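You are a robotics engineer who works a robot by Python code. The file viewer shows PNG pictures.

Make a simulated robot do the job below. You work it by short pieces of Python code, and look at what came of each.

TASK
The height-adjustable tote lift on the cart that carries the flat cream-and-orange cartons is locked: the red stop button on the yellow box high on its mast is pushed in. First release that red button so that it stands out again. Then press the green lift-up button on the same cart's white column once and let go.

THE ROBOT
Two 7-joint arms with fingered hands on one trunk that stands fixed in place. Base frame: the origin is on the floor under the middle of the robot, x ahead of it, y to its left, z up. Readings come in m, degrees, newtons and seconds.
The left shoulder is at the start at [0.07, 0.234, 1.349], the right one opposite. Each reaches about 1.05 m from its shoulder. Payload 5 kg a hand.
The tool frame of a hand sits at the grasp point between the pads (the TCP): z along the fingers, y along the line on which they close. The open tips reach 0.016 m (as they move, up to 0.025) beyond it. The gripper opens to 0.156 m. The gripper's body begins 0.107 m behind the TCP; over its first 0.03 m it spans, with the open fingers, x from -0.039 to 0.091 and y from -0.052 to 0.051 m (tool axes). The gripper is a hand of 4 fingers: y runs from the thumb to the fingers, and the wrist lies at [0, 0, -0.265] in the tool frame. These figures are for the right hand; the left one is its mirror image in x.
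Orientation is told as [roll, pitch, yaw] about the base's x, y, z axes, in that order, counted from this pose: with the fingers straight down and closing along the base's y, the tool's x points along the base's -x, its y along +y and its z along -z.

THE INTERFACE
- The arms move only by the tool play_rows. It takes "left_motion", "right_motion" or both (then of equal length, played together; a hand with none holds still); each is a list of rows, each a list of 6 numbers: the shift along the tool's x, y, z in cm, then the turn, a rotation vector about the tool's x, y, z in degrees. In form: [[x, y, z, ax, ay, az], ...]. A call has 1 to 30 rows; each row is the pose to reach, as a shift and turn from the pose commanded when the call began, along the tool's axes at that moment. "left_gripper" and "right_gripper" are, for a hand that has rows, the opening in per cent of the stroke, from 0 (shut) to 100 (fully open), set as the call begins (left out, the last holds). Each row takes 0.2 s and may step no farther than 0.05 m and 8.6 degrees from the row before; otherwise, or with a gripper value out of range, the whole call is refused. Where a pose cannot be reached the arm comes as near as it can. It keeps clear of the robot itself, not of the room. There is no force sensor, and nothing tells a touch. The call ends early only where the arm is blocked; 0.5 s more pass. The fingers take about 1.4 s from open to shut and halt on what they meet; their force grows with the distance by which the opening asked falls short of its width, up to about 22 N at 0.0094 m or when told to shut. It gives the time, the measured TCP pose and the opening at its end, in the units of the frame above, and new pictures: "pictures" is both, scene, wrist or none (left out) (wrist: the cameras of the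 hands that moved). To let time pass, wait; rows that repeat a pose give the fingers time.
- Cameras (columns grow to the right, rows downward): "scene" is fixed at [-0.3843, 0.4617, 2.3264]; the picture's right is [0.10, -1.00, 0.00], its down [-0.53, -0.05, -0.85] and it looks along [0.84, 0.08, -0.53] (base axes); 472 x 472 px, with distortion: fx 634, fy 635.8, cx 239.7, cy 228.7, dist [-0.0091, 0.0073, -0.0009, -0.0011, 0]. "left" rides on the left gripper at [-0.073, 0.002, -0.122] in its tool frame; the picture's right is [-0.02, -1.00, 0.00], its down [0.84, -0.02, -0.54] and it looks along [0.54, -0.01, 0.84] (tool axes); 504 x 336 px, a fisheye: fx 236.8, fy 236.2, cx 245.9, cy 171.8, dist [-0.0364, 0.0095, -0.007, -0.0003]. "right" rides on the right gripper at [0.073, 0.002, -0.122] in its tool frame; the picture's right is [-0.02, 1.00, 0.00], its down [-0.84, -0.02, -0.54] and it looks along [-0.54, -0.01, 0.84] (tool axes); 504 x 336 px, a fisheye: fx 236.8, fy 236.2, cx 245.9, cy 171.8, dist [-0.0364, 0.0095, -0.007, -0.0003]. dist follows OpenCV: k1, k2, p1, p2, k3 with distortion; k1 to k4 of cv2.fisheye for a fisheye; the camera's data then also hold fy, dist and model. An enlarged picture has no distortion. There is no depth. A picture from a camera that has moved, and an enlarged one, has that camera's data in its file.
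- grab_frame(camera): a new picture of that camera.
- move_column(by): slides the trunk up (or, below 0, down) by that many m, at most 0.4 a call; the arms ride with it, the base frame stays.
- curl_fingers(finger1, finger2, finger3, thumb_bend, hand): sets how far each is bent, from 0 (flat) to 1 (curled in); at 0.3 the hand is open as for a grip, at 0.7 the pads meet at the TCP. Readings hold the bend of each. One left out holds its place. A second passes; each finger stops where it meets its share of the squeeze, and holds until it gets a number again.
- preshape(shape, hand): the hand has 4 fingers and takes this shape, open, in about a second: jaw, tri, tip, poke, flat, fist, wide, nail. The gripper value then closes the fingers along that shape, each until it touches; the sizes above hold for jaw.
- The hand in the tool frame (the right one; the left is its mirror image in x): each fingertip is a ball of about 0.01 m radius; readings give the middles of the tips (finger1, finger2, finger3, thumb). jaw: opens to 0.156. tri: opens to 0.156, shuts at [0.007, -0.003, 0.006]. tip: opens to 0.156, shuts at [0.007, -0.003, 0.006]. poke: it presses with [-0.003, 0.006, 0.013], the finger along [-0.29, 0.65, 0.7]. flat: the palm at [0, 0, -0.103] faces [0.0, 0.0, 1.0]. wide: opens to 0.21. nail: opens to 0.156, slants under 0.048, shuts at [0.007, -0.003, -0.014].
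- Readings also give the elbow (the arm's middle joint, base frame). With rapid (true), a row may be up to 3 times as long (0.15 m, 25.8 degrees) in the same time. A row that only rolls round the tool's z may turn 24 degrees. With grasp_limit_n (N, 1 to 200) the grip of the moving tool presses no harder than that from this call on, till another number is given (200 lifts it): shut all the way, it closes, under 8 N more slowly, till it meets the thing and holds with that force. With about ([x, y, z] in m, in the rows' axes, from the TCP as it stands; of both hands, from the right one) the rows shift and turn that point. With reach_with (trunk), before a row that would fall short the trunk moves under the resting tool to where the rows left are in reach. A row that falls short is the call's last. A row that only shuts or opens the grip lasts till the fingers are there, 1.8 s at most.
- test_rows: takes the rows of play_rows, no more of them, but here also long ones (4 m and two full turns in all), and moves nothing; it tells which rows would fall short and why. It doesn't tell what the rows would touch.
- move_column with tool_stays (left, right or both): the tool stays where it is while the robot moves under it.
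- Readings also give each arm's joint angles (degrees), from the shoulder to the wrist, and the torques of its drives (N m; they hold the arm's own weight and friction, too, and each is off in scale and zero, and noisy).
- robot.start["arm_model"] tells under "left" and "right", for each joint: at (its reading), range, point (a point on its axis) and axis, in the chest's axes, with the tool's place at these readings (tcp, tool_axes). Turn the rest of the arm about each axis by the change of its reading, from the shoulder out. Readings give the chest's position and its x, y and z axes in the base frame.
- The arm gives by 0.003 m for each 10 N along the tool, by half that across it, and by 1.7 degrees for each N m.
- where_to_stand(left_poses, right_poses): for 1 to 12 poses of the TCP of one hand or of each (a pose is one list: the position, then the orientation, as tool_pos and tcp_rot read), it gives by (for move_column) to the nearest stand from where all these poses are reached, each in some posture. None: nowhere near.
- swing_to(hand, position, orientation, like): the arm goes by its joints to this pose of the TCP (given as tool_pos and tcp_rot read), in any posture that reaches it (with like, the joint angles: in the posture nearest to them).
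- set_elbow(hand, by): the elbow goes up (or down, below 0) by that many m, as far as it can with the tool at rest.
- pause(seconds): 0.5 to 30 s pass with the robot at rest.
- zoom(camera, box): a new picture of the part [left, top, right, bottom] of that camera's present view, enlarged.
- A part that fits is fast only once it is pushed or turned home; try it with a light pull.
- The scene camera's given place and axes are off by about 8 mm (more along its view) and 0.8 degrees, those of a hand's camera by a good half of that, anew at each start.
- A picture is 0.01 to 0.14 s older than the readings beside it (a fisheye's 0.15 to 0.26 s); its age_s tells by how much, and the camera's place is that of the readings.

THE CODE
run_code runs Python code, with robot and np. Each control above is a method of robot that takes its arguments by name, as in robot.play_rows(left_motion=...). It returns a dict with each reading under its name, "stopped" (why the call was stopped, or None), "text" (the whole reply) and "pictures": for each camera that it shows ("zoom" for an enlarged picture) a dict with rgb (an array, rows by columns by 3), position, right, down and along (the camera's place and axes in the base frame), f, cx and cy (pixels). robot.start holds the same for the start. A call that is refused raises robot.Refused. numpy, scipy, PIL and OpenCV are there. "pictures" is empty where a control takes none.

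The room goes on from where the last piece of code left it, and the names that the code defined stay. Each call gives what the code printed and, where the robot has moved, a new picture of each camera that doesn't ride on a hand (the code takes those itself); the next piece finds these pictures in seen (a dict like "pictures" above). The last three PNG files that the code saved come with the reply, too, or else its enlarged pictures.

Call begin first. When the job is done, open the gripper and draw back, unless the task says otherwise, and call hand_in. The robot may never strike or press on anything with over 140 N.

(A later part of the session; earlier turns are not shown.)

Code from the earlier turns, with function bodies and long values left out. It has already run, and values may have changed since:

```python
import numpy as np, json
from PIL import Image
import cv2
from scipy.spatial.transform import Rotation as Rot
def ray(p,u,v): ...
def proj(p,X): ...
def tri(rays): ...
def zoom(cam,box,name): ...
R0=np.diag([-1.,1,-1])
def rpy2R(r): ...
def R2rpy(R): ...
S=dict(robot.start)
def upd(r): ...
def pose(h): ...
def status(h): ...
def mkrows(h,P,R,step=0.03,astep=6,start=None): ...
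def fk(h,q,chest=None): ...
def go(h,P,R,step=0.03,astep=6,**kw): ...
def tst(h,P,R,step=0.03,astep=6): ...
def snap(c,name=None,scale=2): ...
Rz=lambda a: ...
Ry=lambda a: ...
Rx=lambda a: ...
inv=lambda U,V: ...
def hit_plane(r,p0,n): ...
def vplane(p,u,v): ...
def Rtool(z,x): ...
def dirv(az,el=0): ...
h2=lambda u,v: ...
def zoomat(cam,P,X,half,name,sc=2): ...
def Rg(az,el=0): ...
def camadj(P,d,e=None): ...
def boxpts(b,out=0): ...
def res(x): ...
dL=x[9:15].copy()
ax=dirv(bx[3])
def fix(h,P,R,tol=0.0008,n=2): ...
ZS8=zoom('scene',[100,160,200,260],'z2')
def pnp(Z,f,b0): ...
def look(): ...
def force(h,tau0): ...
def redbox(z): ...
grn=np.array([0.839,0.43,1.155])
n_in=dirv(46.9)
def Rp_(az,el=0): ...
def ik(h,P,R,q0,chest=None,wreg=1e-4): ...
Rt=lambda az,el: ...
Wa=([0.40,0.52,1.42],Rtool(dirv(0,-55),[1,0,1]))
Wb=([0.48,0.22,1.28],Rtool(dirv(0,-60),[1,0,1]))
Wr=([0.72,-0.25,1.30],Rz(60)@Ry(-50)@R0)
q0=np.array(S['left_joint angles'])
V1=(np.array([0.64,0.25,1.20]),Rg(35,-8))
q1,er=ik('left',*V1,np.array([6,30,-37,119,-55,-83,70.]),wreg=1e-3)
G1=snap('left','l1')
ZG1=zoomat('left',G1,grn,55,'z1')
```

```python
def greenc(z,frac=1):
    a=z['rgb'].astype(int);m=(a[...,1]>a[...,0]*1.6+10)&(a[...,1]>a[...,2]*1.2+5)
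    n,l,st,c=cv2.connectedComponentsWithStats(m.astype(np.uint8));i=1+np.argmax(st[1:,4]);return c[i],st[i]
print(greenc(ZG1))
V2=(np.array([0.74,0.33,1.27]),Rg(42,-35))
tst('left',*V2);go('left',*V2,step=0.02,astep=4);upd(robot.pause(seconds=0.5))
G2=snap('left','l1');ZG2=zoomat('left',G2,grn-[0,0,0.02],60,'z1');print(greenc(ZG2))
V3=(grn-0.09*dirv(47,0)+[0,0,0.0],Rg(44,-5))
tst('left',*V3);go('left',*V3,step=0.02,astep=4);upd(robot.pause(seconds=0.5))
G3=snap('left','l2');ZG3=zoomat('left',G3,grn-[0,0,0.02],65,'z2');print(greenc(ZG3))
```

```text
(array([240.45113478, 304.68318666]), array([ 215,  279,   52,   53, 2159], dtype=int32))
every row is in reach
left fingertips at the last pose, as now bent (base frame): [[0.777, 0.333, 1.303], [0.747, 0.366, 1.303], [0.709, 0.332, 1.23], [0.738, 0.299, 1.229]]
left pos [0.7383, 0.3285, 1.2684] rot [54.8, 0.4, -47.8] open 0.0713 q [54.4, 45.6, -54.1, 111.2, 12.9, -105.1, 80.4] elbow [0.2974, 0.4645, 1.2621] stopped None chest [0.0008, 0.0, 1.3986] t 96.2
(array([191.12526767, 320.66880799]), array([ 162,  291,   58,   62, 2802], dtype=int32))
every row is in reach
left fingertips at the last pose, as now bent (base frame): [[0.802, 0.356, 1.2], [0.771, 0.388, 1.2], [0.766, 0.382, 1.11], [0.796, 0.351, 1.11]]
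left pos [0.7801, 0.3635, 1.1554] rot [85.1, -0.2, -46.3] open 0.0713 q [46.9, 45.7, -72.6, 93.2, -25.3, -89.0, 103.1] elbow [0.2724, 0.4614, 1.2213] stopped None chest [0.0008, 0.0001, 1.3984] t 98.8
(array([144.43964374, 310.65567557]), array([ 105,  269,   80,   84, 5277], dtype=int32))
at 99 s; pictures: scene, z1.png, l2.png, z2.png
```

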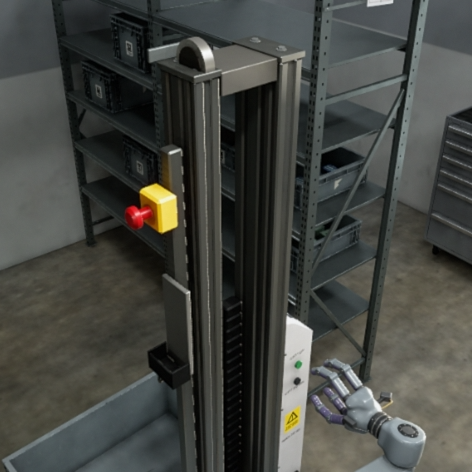

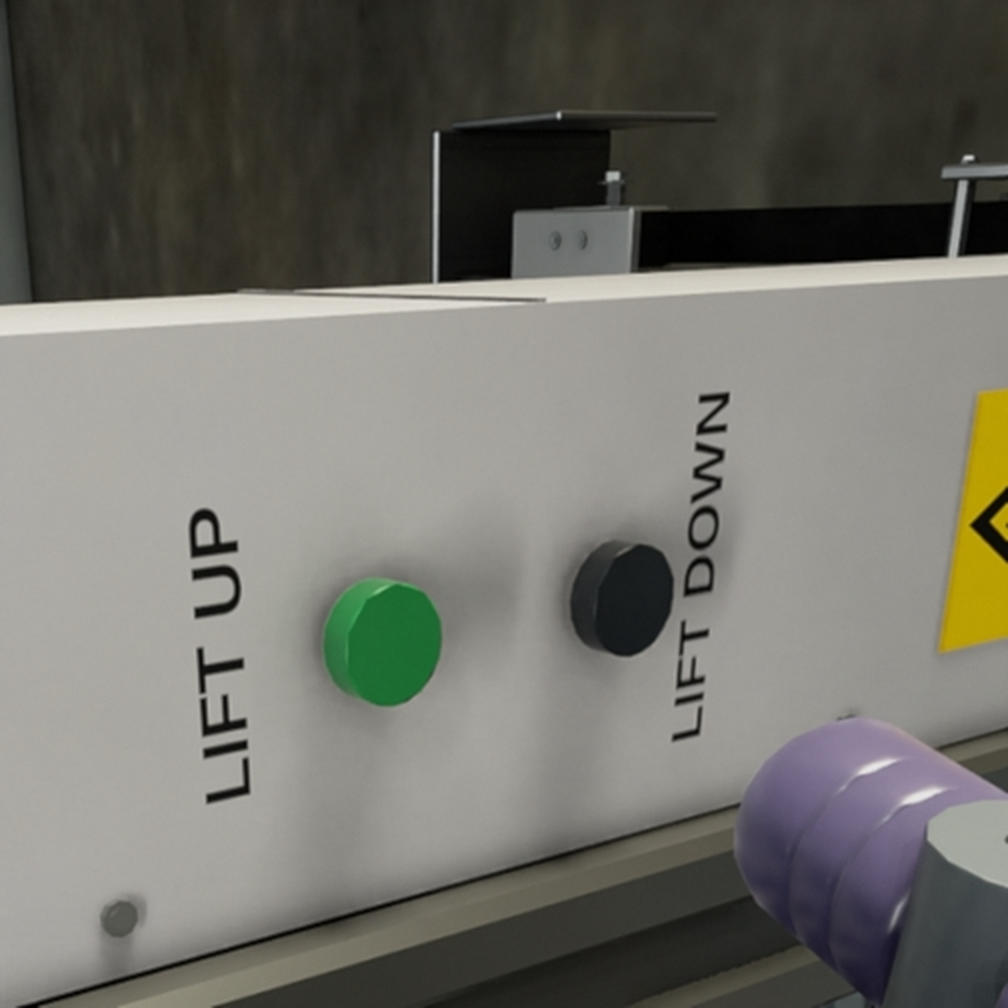

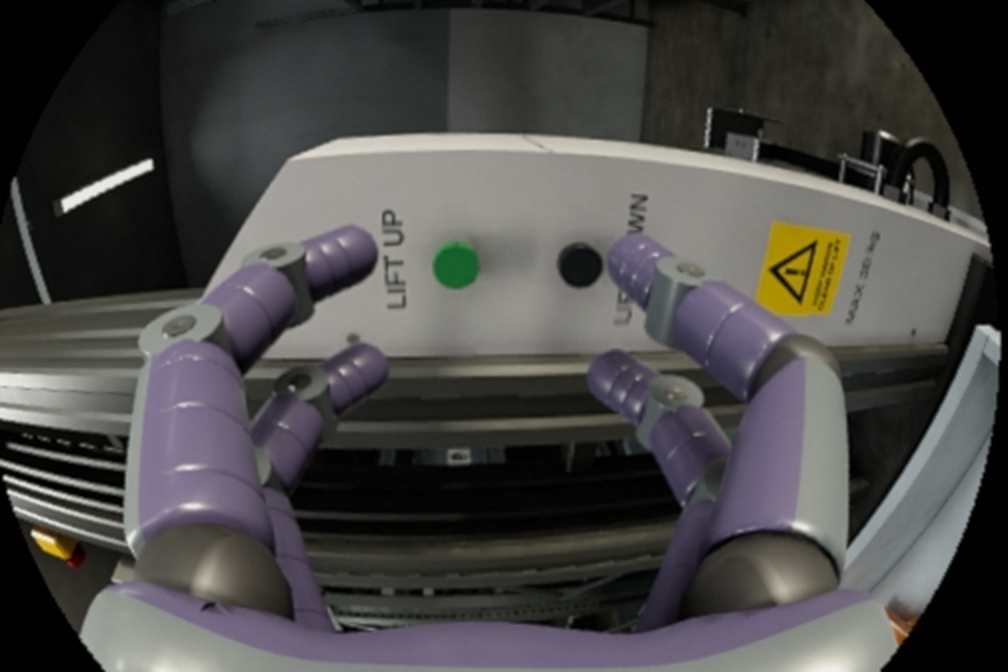

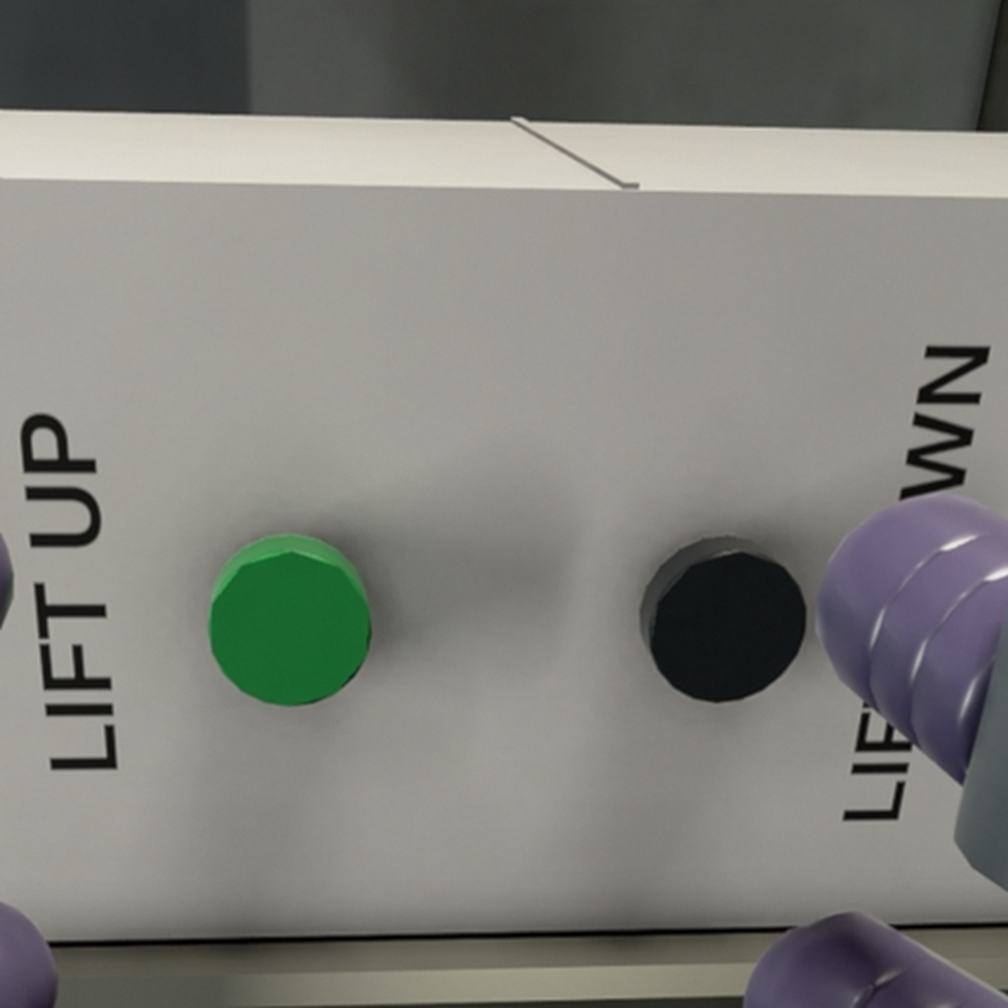

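```python
obs={'green':[(483,611),(393,644),(290,629)],'black':[(762,609),(630,600),(728,626)],'Lcorner':[(358,731),(249,799),(117,768)],'Ptop':[(355,514),(237,548),(96,470)],'Ntop':[(913,432),(729,393),(990,347)]}
Y={}
for use in [0,1]:
  for k,v in obs.items():
    Y[k],e=tri([ray(camadj(Z,dL*use),*h2(*uv)) for Z,uv in zip([ZG1,ZG2,ZG3],v)]);print(use,k,Y[k].round(4),np.round(e,4),'depth',round(Y[k]@n_in,4))
# mast edge (vertical): bright chamfer lower edge
a=vplane(camadj(ZG1,dL),*h2(500,892));
for Z,uv in [(ZG2,(500,915)),(ZG3,(500,996))]:
    E=hit_plane(ray(camadj(Z,dL),*h2(*uv)),*a);print('edge',E.round(3),'out',round((Y['green']-E)@n_in,3),'left',round((E-Y['green'])@ax,3))
ZSg=zoom('scene',[270,335,350,415],'z1');print(greenc(ZSg),proj(ZSg,Y['green']))
```

```text
0 green [0.828  0.4288 1.1622] [0.0009 0.0005 0.0008] depth 0.8788
0 black [0.8284 0.4303 1.102 ] [0.0008 0.0005 0.0008] depth 0.8802
0 Lcorner [0.8169 0.4548 1.1877] [0.0006 0.0002 0.0008] depth 0.8903
0 Ptop [0.8489 0.4241 1.1874] [0.0007 0.0004 0.0005] depth 0.8897
0 Ntop [0.8608 0.4135 1.0677] [0.0007 0.0004 0.0008] depth 0.8901
1 green [0.829  0.4264 1.1632] [0.0003 0.0009 0.0009] depth 0.8778
1 black [0.83   0.4275 1.1026] [0.0004 0.0009 0.001 ] depth 0.8792
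1 Lcorner [0.8176 0.4525 1.1887] [0.0003 0.0002 0.0003] depth 0.889
1 Ptop [0.8499 0.4219 1.1888] [0.0005 0.0007 0.001 ] depth 0.8888
1 Ntop [0.8632 0.4107 1.0683] [0.0003 0.0007 0.0009] depth 0.8897
edge [0.788 0.471 1.132] out -0.004 left 0.061
edge [0.784 0.465 1.132] out 0.002 left 0.059
(array([167.375     , 173.48155738]), array([ 146,  150,   44,   49, 1464], dtype=int32)) [173.19916843 170.67252893]
at 99 s; pictures: z1.png
```

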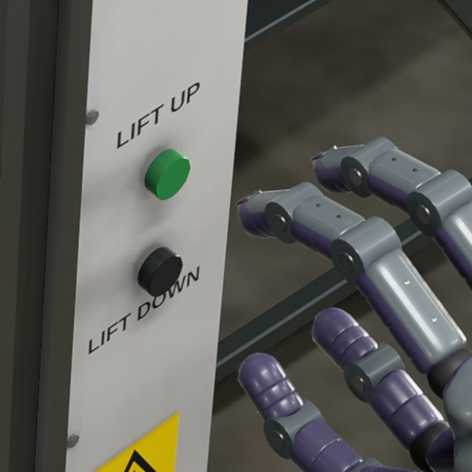

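```python
gF=np.array([0.8290,0.4272,1.1630]);n_in=dirv(47.2)
Wr2=([0.91,0.02,1.24],Rp_(66,-12))
t=robot.test_rows(right_motion=mkrows('right',*Wr2))['text'];print(t)
if t.startswith('every'): go('right',*Wr2)
upd(robot.preshape(shape='poke',hand='left'));print(S['left_fingertips'],S['left_bend'])
upd(robot.pause(seconds=0.6));print(S['left_fingertips'],S['left_bend'])
tip=np.array(S['left_fingertips'][3]);RP=Rg(47,-10)
def Pat(gap): return gF-(gap+0.010)*n_in-RP@tip
tst('left',Pat(-0.01),RP)
go('left',Pat(0.02),RP,step=0.01,astep=3)
R4_=snap('right','r4');ZR4=zoomat('right',R4_,gF,35,'z2')
ZSg1=zoom('scene',[270,335,350,415],'z1');Image.fromarray(ZSg1['rgb']).resize((944,944),Image.LANCZOS).save('z1.png')
```

```text
right hand would fall short: row 13, 14, 15, 16 (row 13: joint 1, 2 at its end (1 is at the shoulder); short by 0.022 m and 6.0 degrees; another posture of the arm reaches the last pose; with reach_with the robot looks for a place from which the rows are in reach)
right fingertips at the last pose, as now bent (base frame): [[0.925, 0.002, 1.153], [0.885, 0.02, 1.153], [0.9, 0.053, 1.323], [0.94, 0.035, 1.324]]
[[-0.0223, 0.0127, -0.0346], [0.0221, 0.0121, -0.0359], [0.0215, -0.0113, -0.0378], [-0.0007, 0.0028, 0.0079]] [0.8, 0.8, 0.81, 0.3]
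[[-0.0215, 0.0128, -0.0384], [0.022, 0.0126, -0.0391], [0.0223, -0.0128, -0.0385], [-0.0005, 0.0, 0.0062]] [0.81, 0.8, 0.8, 0.3]
every row is in reach
left fingertips at the last pose, as now bent (base frame): [[0.815, 0.383, 1.184], [0.783, 0.413, 1.184], [0.78, 0.41, 1.158], [0.828, 0.429, 1.163]]
left pos [0.8029, 0.4019, 1.1643] rot [80.4, 0.1, -42.8] open 0.0 q [48.6, 45.1, -68.7, 89.4, -18.8, -86.9, 99.2] elbow [0.2789, 0.4602, 1.2258] stopped None chest [0.0003, 0.0, 1.3985] t 102.9
at 103 s; pictures: scene, r4.png, z2.png, z1.png
```

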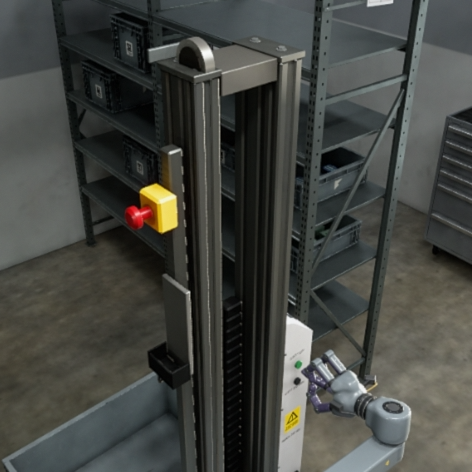

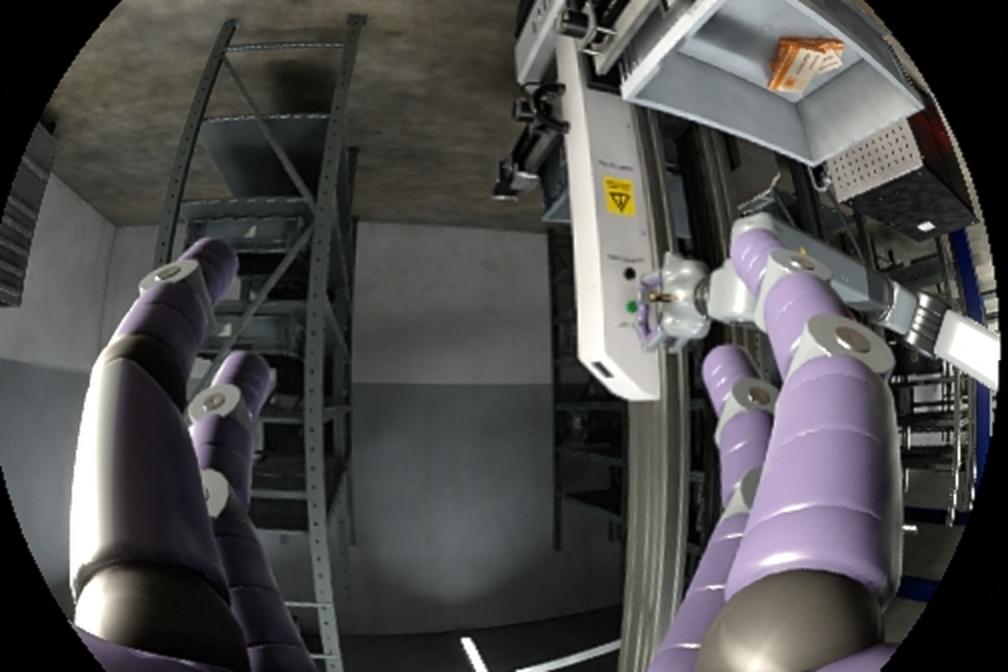

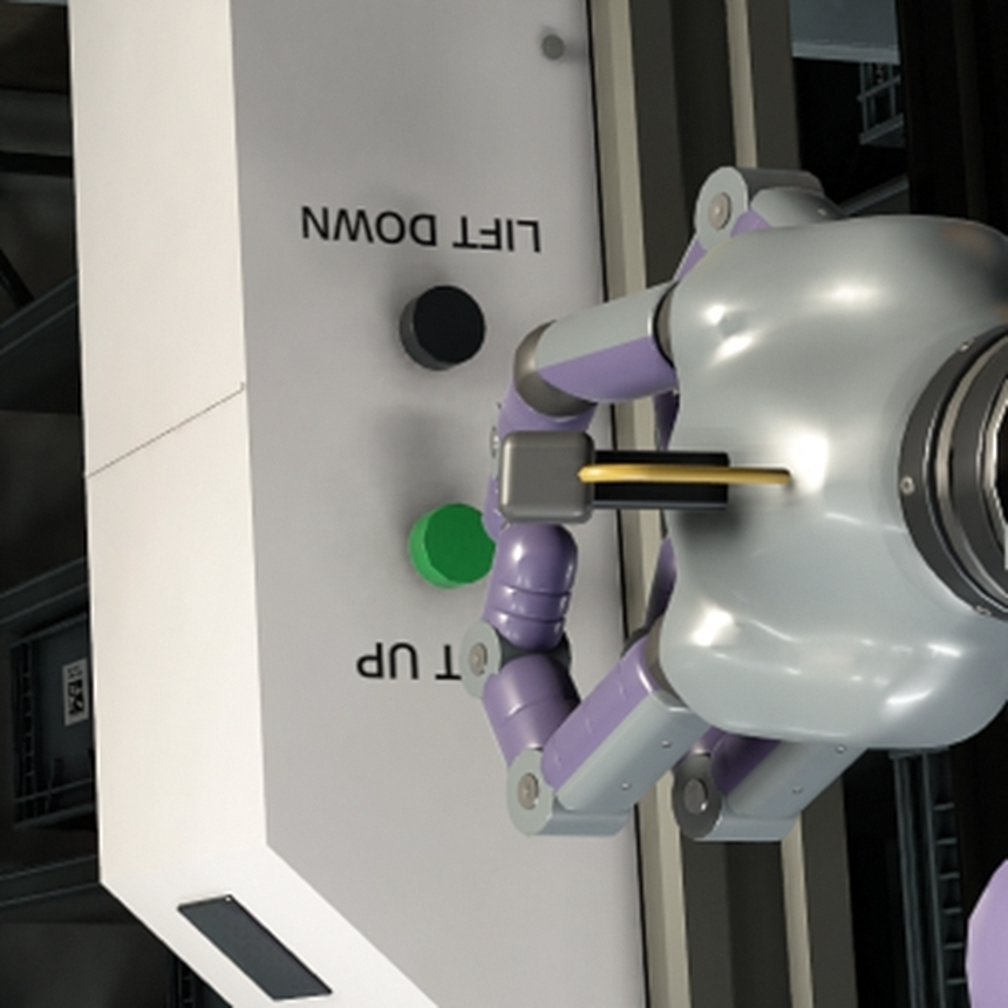

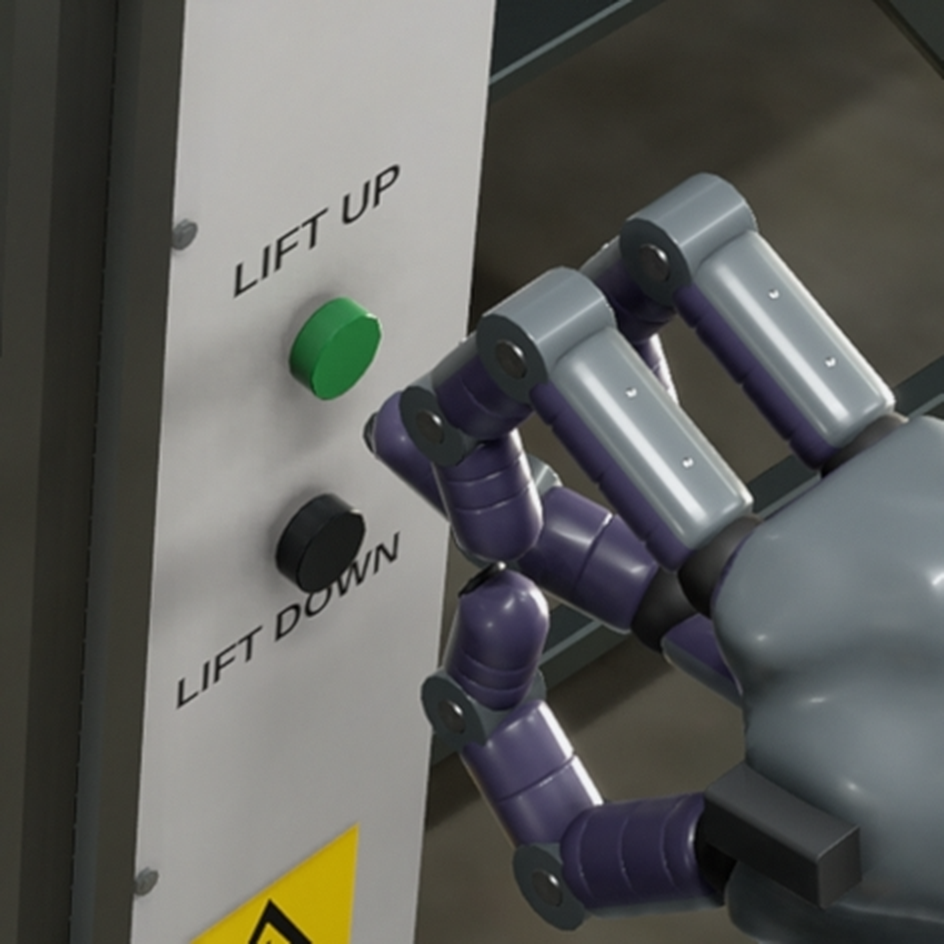

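```python
Wr2=([0.85,-0.16,1.27],Rz(78)@Ry(-48)@R0)
t=robot.test_rows(right_motion=mkrows('right',*Wr2))['text'];print(t)
if t.startswith('every'): go('right',*Wr2)
go('left',Pat(0.008),RP,step=0.004,astep=3)
upd(robot.pause(seconds=0.5));status('left');print(S['left_fingertips'])
R4_=snap('right','r4');ZR4=zoomat('right',R4_,gF,28,'z2')
ZSg1=zoom('scene',[270,335,350,415],'z1')
p,R=pose('left');T=p+R@np.array(S['left_fingertips'][3]);print('tip rel',(gF-T)@n_in-0.01,(T-gF)@ax,(T-gF)[2])
def overlay(Z,name,off):
    im=cv2.resize(Z['rgb'],None,fx=2,fy=2,interpolation=cv2.INTER_CUBIC)
    c=(proj(Z,T)+off)*2+0.5;cv2.circle(im,tuple(int(v) for v in c),int(0.01*Z['f']*2/((T-Z['position'])@Z['along'])),(255,0,0),1)
    for a in np.linspace(0,2*np.pi,24):
        c=(proj(Z,gF+0.0113*(np.cos(a)*ax+np.sin(a)*np.array([0,0,1])))+off)*2+0.5;cv2.circle(im,tuple(int(v) for v in c),1,(255,255,0),-1)
    Image.fromarray(im).save(name+'.png')
offS=np.array(h2(345,355))-proj(ZSg1,gF);overlay(ZSg1,'z1',offS);overlay(ZR4,'z2',np.zeros(2))
```

```text
right hand would fall short: row 6 (row 6: joint 1, 2 at its end (1 is at the shoulder); short by 0.02 m and 2.0 degrees; another posture of the arm reaches the last pose; with reach_with the robot looks for a place from which the rows are in reach)
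right fingertips at the last pose, as now bent (base frame): [[0.763, -0.149, 1.248], [0.769, -0.121, 1.281], [0.939, -0.157, 1.281], [0.934, -0.186, 1.248]]
left pos [0.8117, 0.4098, 1.1628] rot [79.6, 0.1, -42.9] open 0.0 q [49.0, 44.8, -68.1, 87.8, -18.0, -85.3, 98.8] elbow [0.2816, 0.4604, 1.2318] stopped None chest [0.0004, 0.0001, 1.3985] t 104.0
left pos [0.8116, 0.4096, 1.1628] rot [79.6, 0.1, -42.9] open 0.0 q [49.0, 44.9, -68.1, 87.8, -18.0, -85.3, 98.8] elbow [0.2816, 0.4604, 1.2318] stopped None chest [0.0003, 0.0, 1.3985] t 104.5
[[-0.0215, 0.0128, -0.0384], [0.022, 0.0126, -0.0391], [0.0223, -0.0128, -0.0385], [-0.0005, 0.0, 0.0062]]
tip rel 0.008638659731880933 0.00019576792156726332 -0.0013200896600693568
at 105 s; pictures: scene, r4.png, z1.png, z2.png
```

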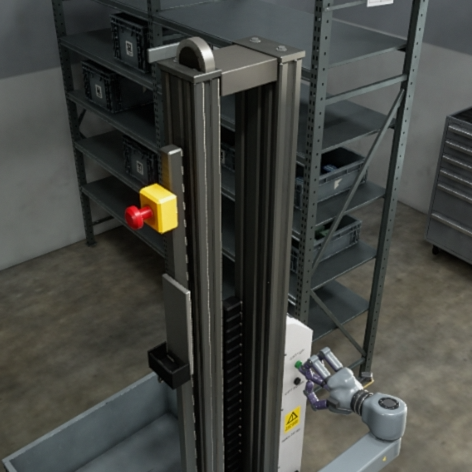

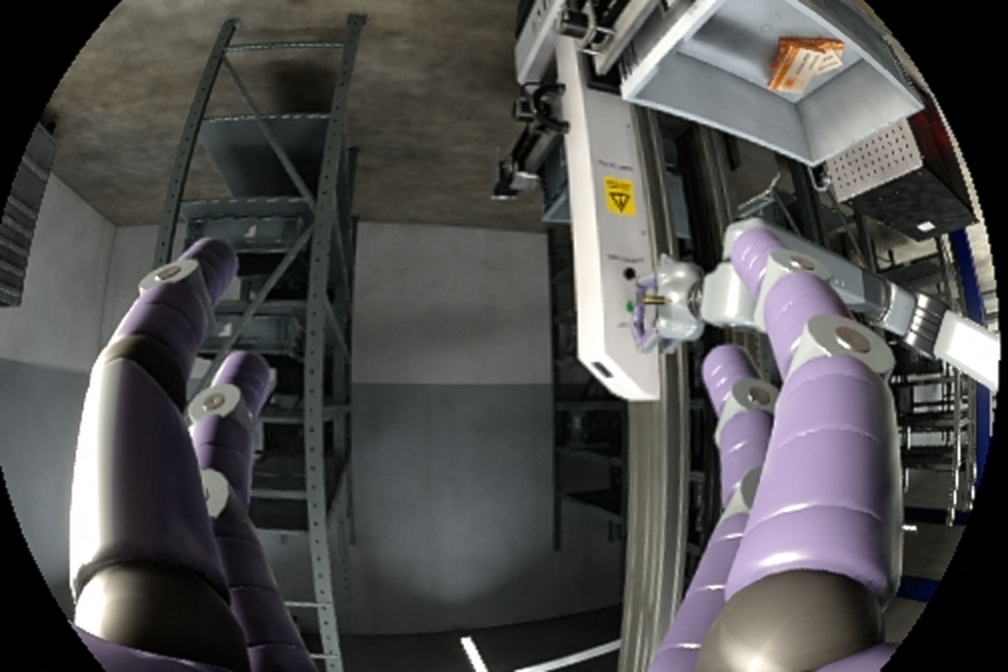

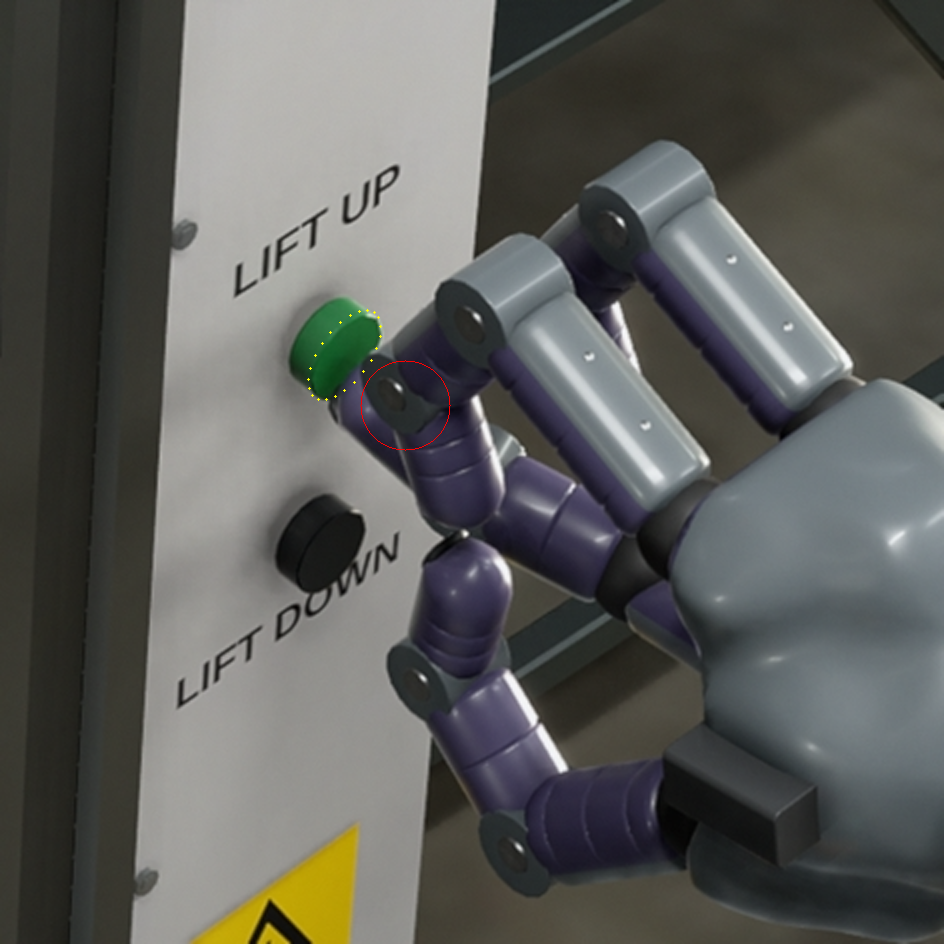

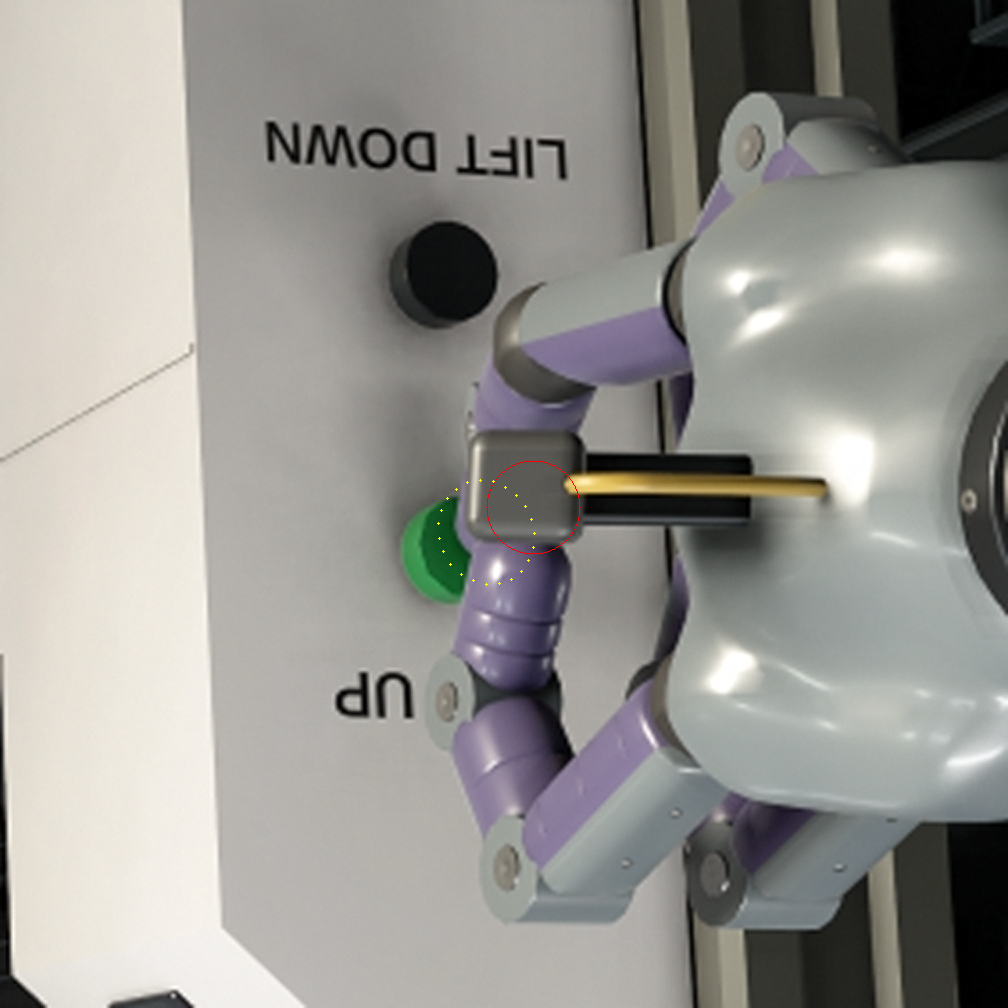

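```python
print(greenc(ZSg),greenc(ZSg1))
go('left',Pat(0.025),RP,step=0.006)
RP=Rot.from_rotvec(n_in*np.radians(45)).as_matrix()@RP
tst('left',Pat(0.025),RP)
go('left',Pat(0.025),RP,astep=5)
go('left',Pat(0.011),RP,step=0.004)
upd(robot.pause(seconds=0.5));status('left');print(S['left_fingertips'])
R4_=snap('right','r4');ZR4=zoomat('right',R4_,gF,28,'z2')
ZSg1=zoom('scene',[270,335,350,415],'z1')
p,R=pose('left');T=p+R@np.array(S['left_fingertips'][3]);print('tip rel',(gF-T)@n_in-0.01,(T-gF)@ax,(T-gF)[2])
offR=np.array([-13.5,10]);overlay(ZSg1,'z1',offS);overlay(ZR4,'z2',offR)
```

```text
(array([167.375     , 173.48155738]), array([ 146,  150,   44,   49, 1464], dtype=int32)) (array([166.43572496, 172.28251121]), array([ 146,  150,   44,   49, 1338], dtype=int32))
left pos [0.7998, 0.3982, 1.1639] rot [79.9, -0.1, -42.8] open 0.0 q [48.8, 45.4, -69.1, 90.2, -18.3, -87.4, 99.6] elbow [0.2796, 0.4631, 1.234] stopped None chest [0.0004, 0.0, 1.399] t 105.5
every row is in reach
left fingertips at the last pose, as now bent (base frame): [[0.8, 0.351, 1.164], [0.777, 0.372, 1.195], [0.761, 0.381, 1.177], [0.807, 0.402, 1.165]]
left pos [0.8036, 0.3965, 1.1639] rot [79.9, 45.0, -43.4] open 0.0 q [57.2, 41.8, -79.6, 84.1, -14.4, -94.9, 59.5] elbow [0.3099, 0.4409, 1.2478] stopped None chest [0.0011, -0.0006, 1.3969] t 108.0
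left pos [0.8107, 0.4082, 1.1646] rot [79.8, 44.9, -43.2] open 0.0 q [57.5, 41.9, -79.3, 82.5, -14.2, -93.2, 59.5] elbow [0.3119, 0.4455, 1.2488] stopped None chest [0.0011, -0.0005, 1.3969] t 109.1
left pos [0.8105, 0.4081, 1.1647] rot [79.8, 44.9, -43.2] open 0.0 q [57.5, 41.9, -79.3, 82.6, -14.2, -93.2, 59.5] elbow [0.3119, 0.4455, 1.2488] stopped None chest [0.0011, -0.0006, 1.3969] t 109.6
[[-0.0215, 0.0128, -0.0384], [0.022, 0.0126, -0.0391], [0.0223, -0.0128, -0.0385], [-0.0005, 0.0, 0.0062]]
tip rel 0.010479102588499817 0.0008603048641512293 0.000569359922087509
at 110 s; pictures: scene, r4.png, z1.png, z2.png
```

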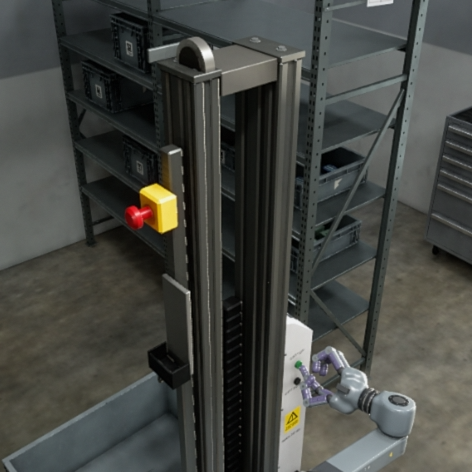

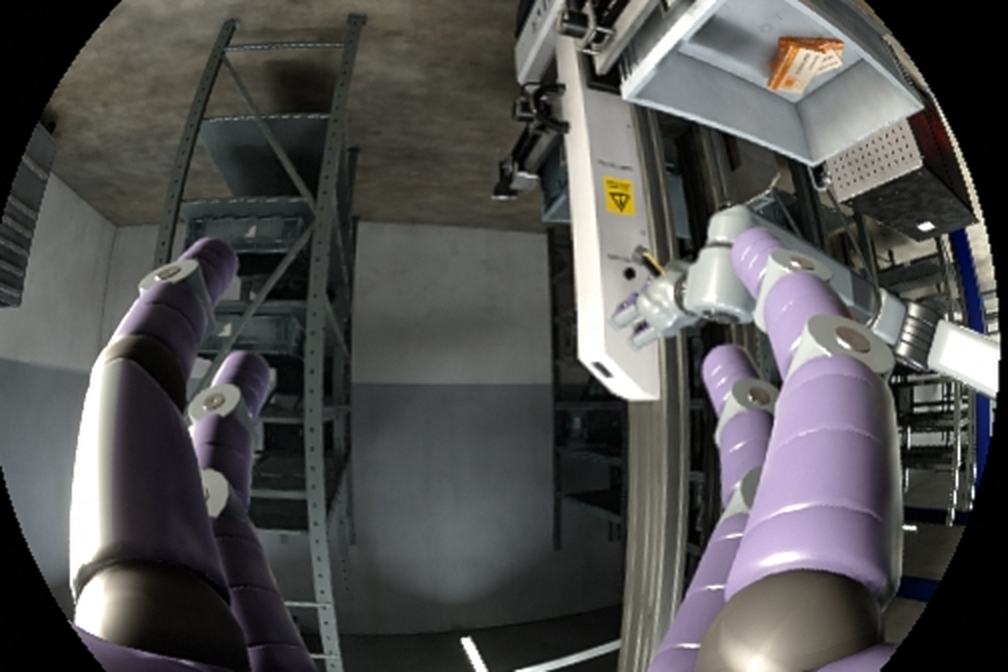

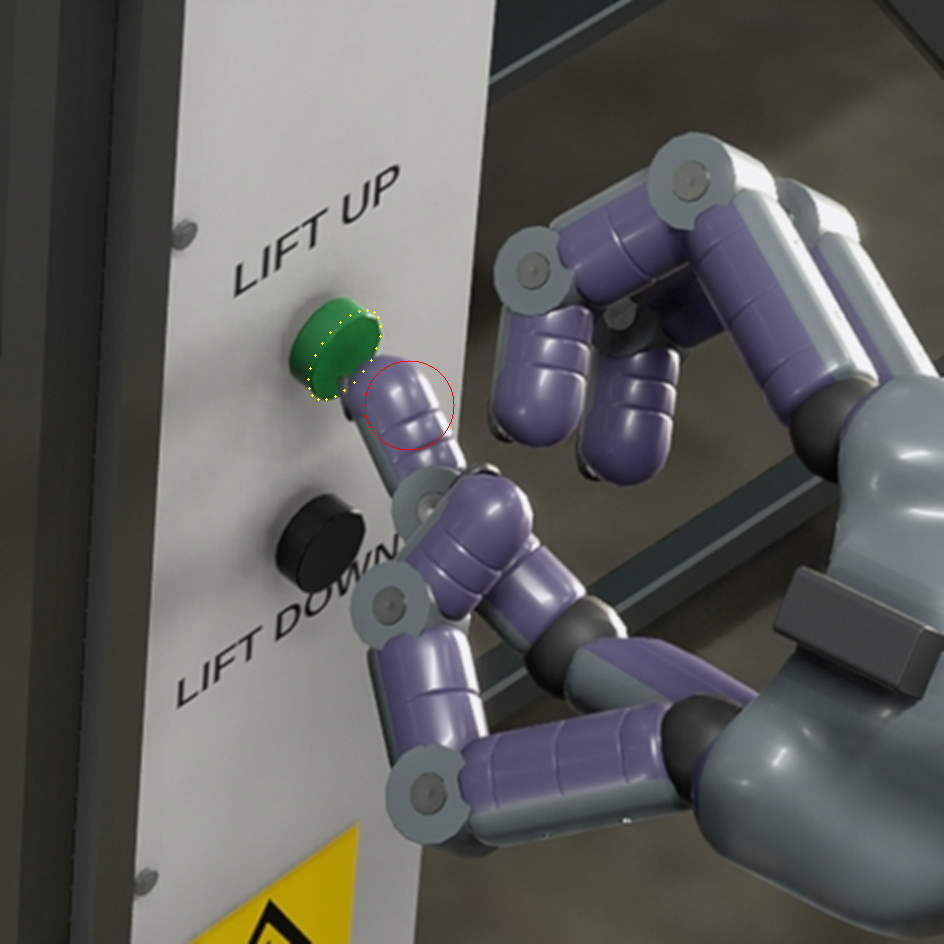

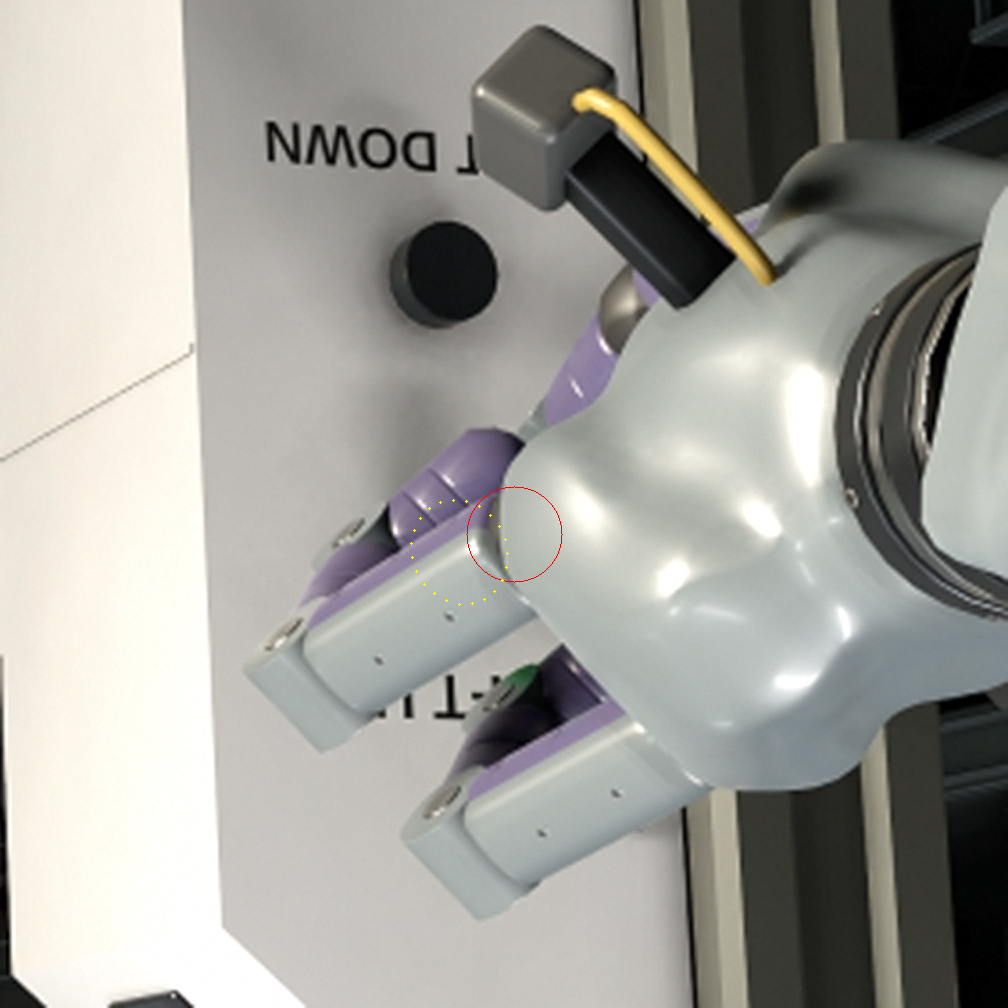

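```python
p,R=pose('left');nt=R.T@n_in;lt=R.T@ax
upd(robot.play_rows(left_motion=[list(-lt*0.22)+[0,0,0]]*2));status('left')
tauG=np.array(S['left_joint torques']);pG,R=pose('left');nt=R.T@n_in
def gright(z):
    a=z['rgb'].astype(float);m=(a[...,1]>a[...,0]*1.6+10)&(a[...,1]>a[...,2]*1.2+5)
    ys,xs=np.nonzero(m[140:170,135:200]);return xs.max()+135,len(xs)
box=[270,335,350,415]
Z0=robot.zoom(camera='scene',box=box)['pictures']['zoom'];x0_,n0=gright(Z0);print(x0_,n0)
row=lambda mm:list(nt*mm/10)+[0,0,0]
shots=[];tot=16
upd(robot.play_rows(left_motion=[row(4),row(8),row(12),row(16)]));t1=S['clock']
F=force('left',tauG);mv=(pose('left')[0]-pG)@n_in;ft=S['left_fingertips'][3]
Z1=robot.zoom(camera='scene',box=box)['pictures']['zoom'];shots.append(Z1)
try: dep=(x0_-gright(Z1)[0])/1.65
except Exception: dep=99
if dep<2 and abs(F@n_in)<10:
    upd(robot.play_rows(left_motion=[row(5)]));tot+=5
    shots.append(robot.zoom(camera='scene',box=box)['pictures']['zoom'])
upd(robot.play_rows(left_motion=[row(-12),row(-25),row(-40)]))
print('dep mm',dep,'F',F.round(1),F@n_in,'moved',mv,ft,'tot',tot,'t',t1,S['clock']);status('left')
Z2=robot.zoom(camera='scene',box=box)['pictures']['zoom'];print(gright(Z2))
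crop=lambda z:cv2.resize(z['rgb'][100:260,100:260],None,fx=3,fy=3,interpolation=cv2.INTER_CUBIC)
Image.fromarray(np.hstack([crop(z) for z in [Z0]+shots+[Z2]])).save('press.png')
R5_=snap('right','r5')
```

```text
left pos [0.812, 0.4077, 1.1652] rot [79.9, 44.8, -42.7] open 0.0 q [57.6, 41.1, -79.3, 81.6, -14.2, -93.6, 59.5] elbow [0.3129, 0.4399, 1.2495] stopped None chest [0.001, -0.0005, 1.3969] t 110.4
189 574
dep mm 4.242424242424242 F [13.1  7.3  0.8] 14.230857587343385 moved 0.006497956378428497 [0.0004, -0.0008, 0.0067] tot 16 t 111.5 113.3
left pos [0.7955, 0.3883, 1.1662] rot [79.8, 44.9, -42.8] open 0.0 q [57.0, 41.6, -79.8, 85.4, -14.4, -96.8, 59.6] elbow [0.3106, 0.4419, 1.2512] stopped None chest [-0.0002, 0.0006, 1.3984] t 113.3
(np.int64(189), 576)
at 114 s; pictures: scene, press.png, r5.png
```

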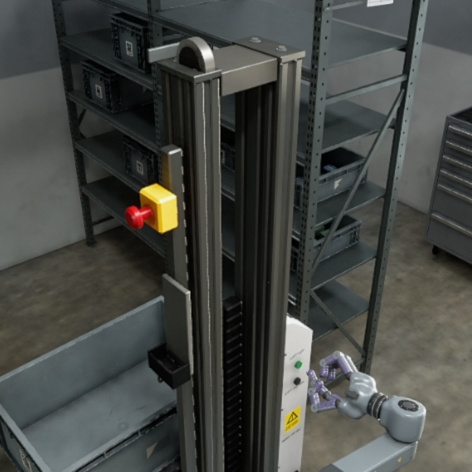

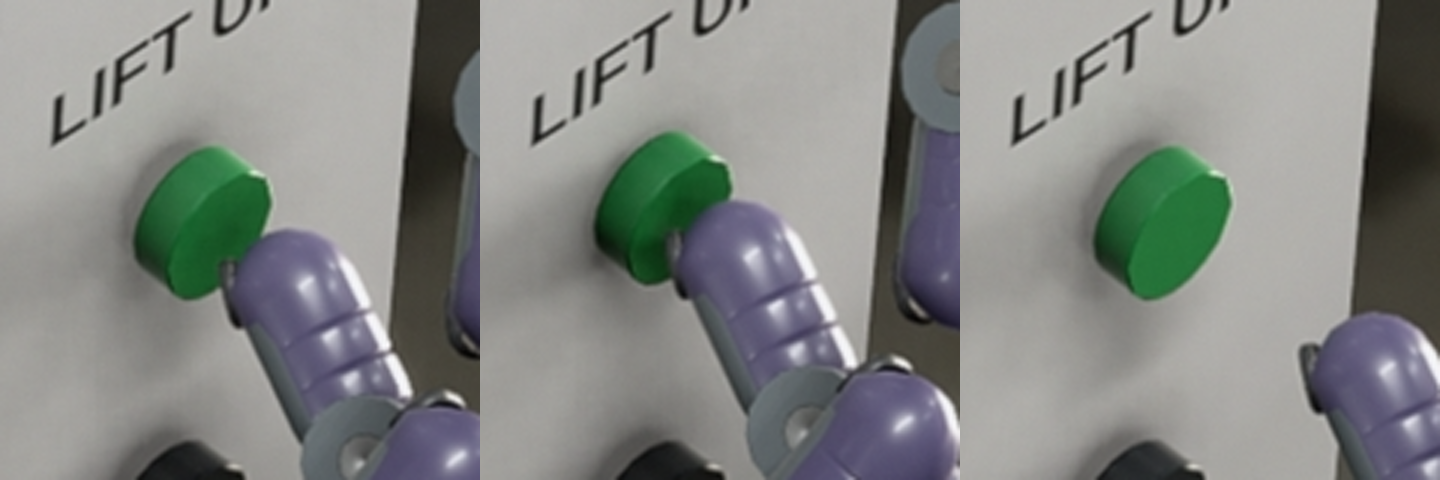

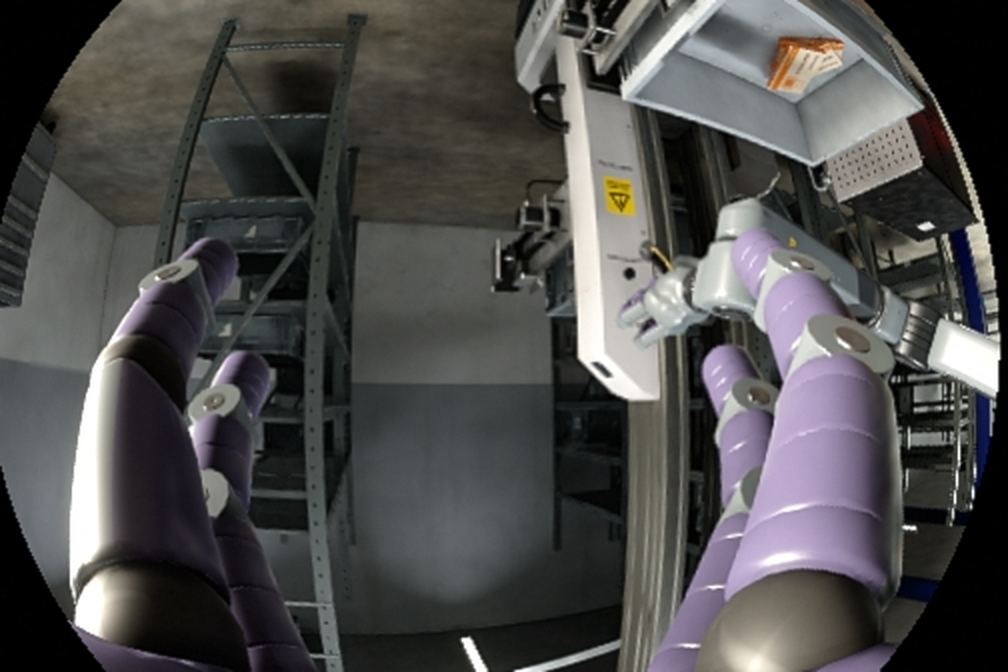

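```python
A=robot.grab_frame(camera='scene')['pictures']['scene']['rgb']
p,R=pose('left')
tst('left',p-0.14*n_in+[0,0,0.06],R)
go('left',p-0.14*n_in+[0,0,0.06],R,step=0.02)
upd(robot.preshape(shape='jaw',hand='left'))
upd(robot.play_rows(left_motion=[[0]*6]*3,left_gripper=100,grasp_limit_n=200));status('left')
upd(robot.pause(seconds=3))
Bq=robot.grab_frame(camera='scene')['pictures']['scene']['rgb']
print('tote region change',np.abs(A[290:470,0:150].astype(int)-Bq[290:470,0:150]).mean())
zs=zoom('scene',[100,160,200,260],'z2');print(redbox(zs))
zg=zoom('scene',box,'z1');print(gright(zg))
Image.fromarray(np.hstack([ZS8['rgb'],zs['rgb'],zg['rgb']])).save('final.png')
_=snap('right','r6');_=snap('left','l6')
```

```text
every row is in reach
left fingertips at the last pose, as now bent (base frame): [[0.697, 0.24, 1.224], [0.675, 0.261, 1.255], [0.658, 0.27, 1.237], [0.704, 0.29, 1.224]]
left pos [0.6996, 0.2871, 1.2266] rot [80.1, 45.2, -42.7] open 0.0 q [52.4, 38.4, -74.8, 103.2, -21.2, -115.2, 50.5] elbow [0.3071, 0.4276, 1.2277] stopped None chest [-0.0002, 0.0008, 1.3986] t 116.2
left pos [0.6999, 0.287, 1.2265] rot [80.1, 45.2, -42.7] open 0.1561 q [52.4, 38.4, -74.8, 103.1, -21.2, -115.1, 50.5] elbow [0.3071, 0.4276, 1.2277] stopped None chest [-0.0004, 0.0005, 1.3986] t 117.8
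tote region change 0.9187283950617284
(np.int64(207), np.int64(318))
(np.int64(189), 576)
at 121 s; pictures: scene, final.png, r6.png, l6.png
```

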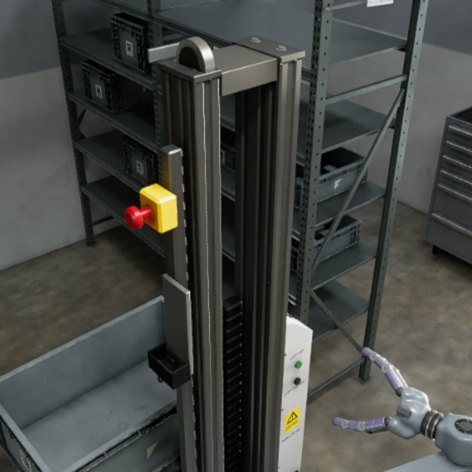

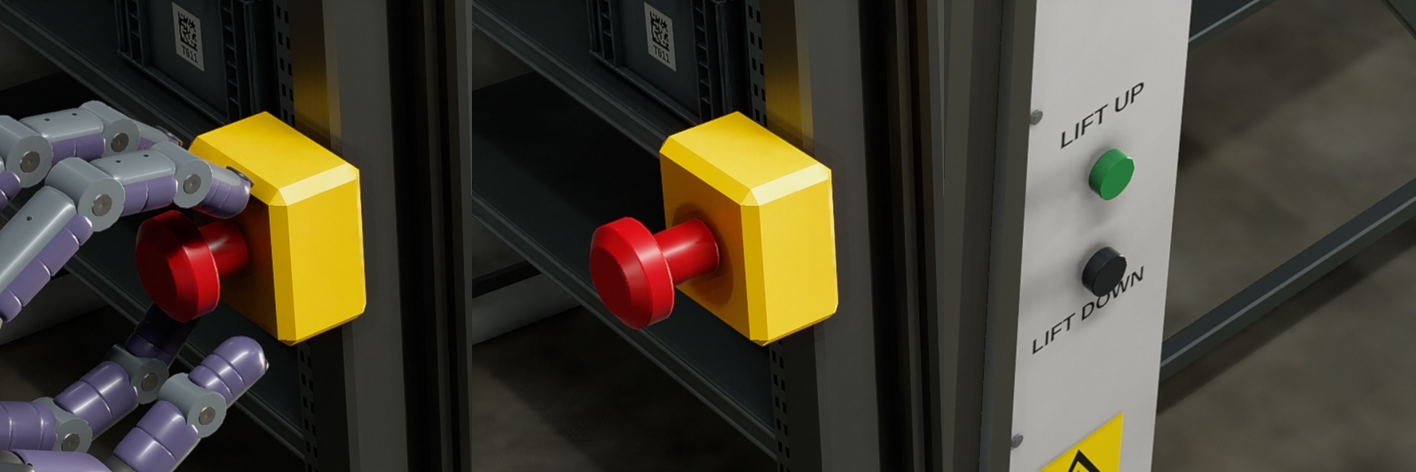

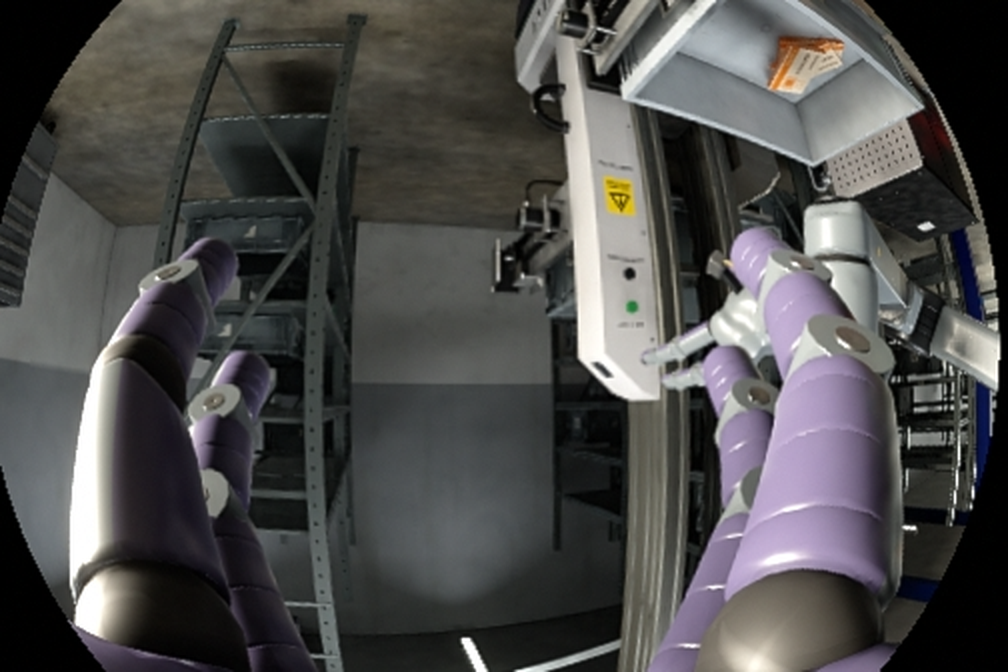

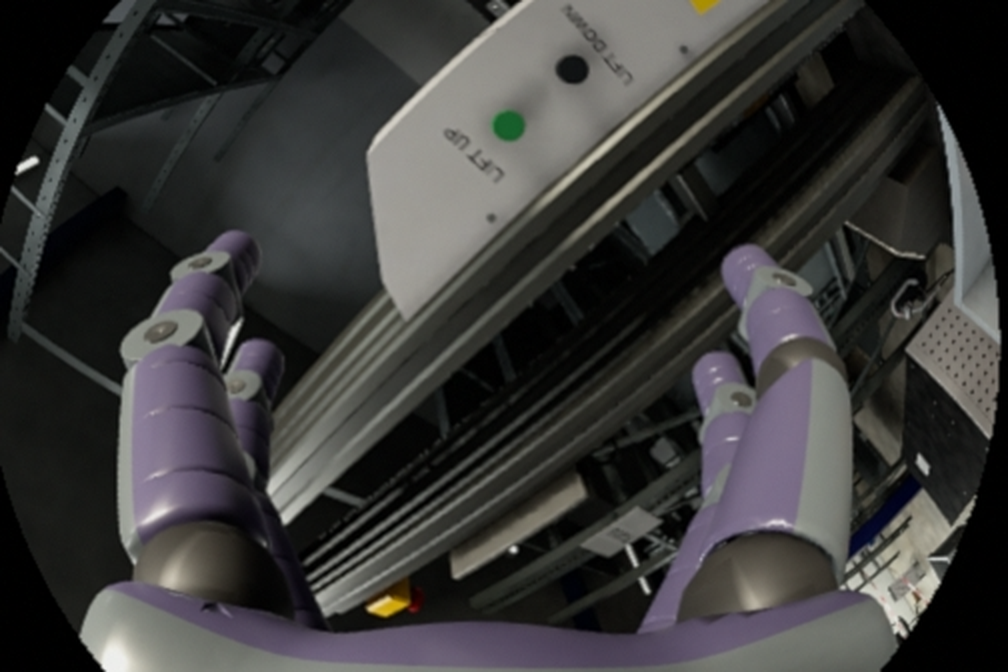

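Request:
hand_in()

```text
Handed in.
```

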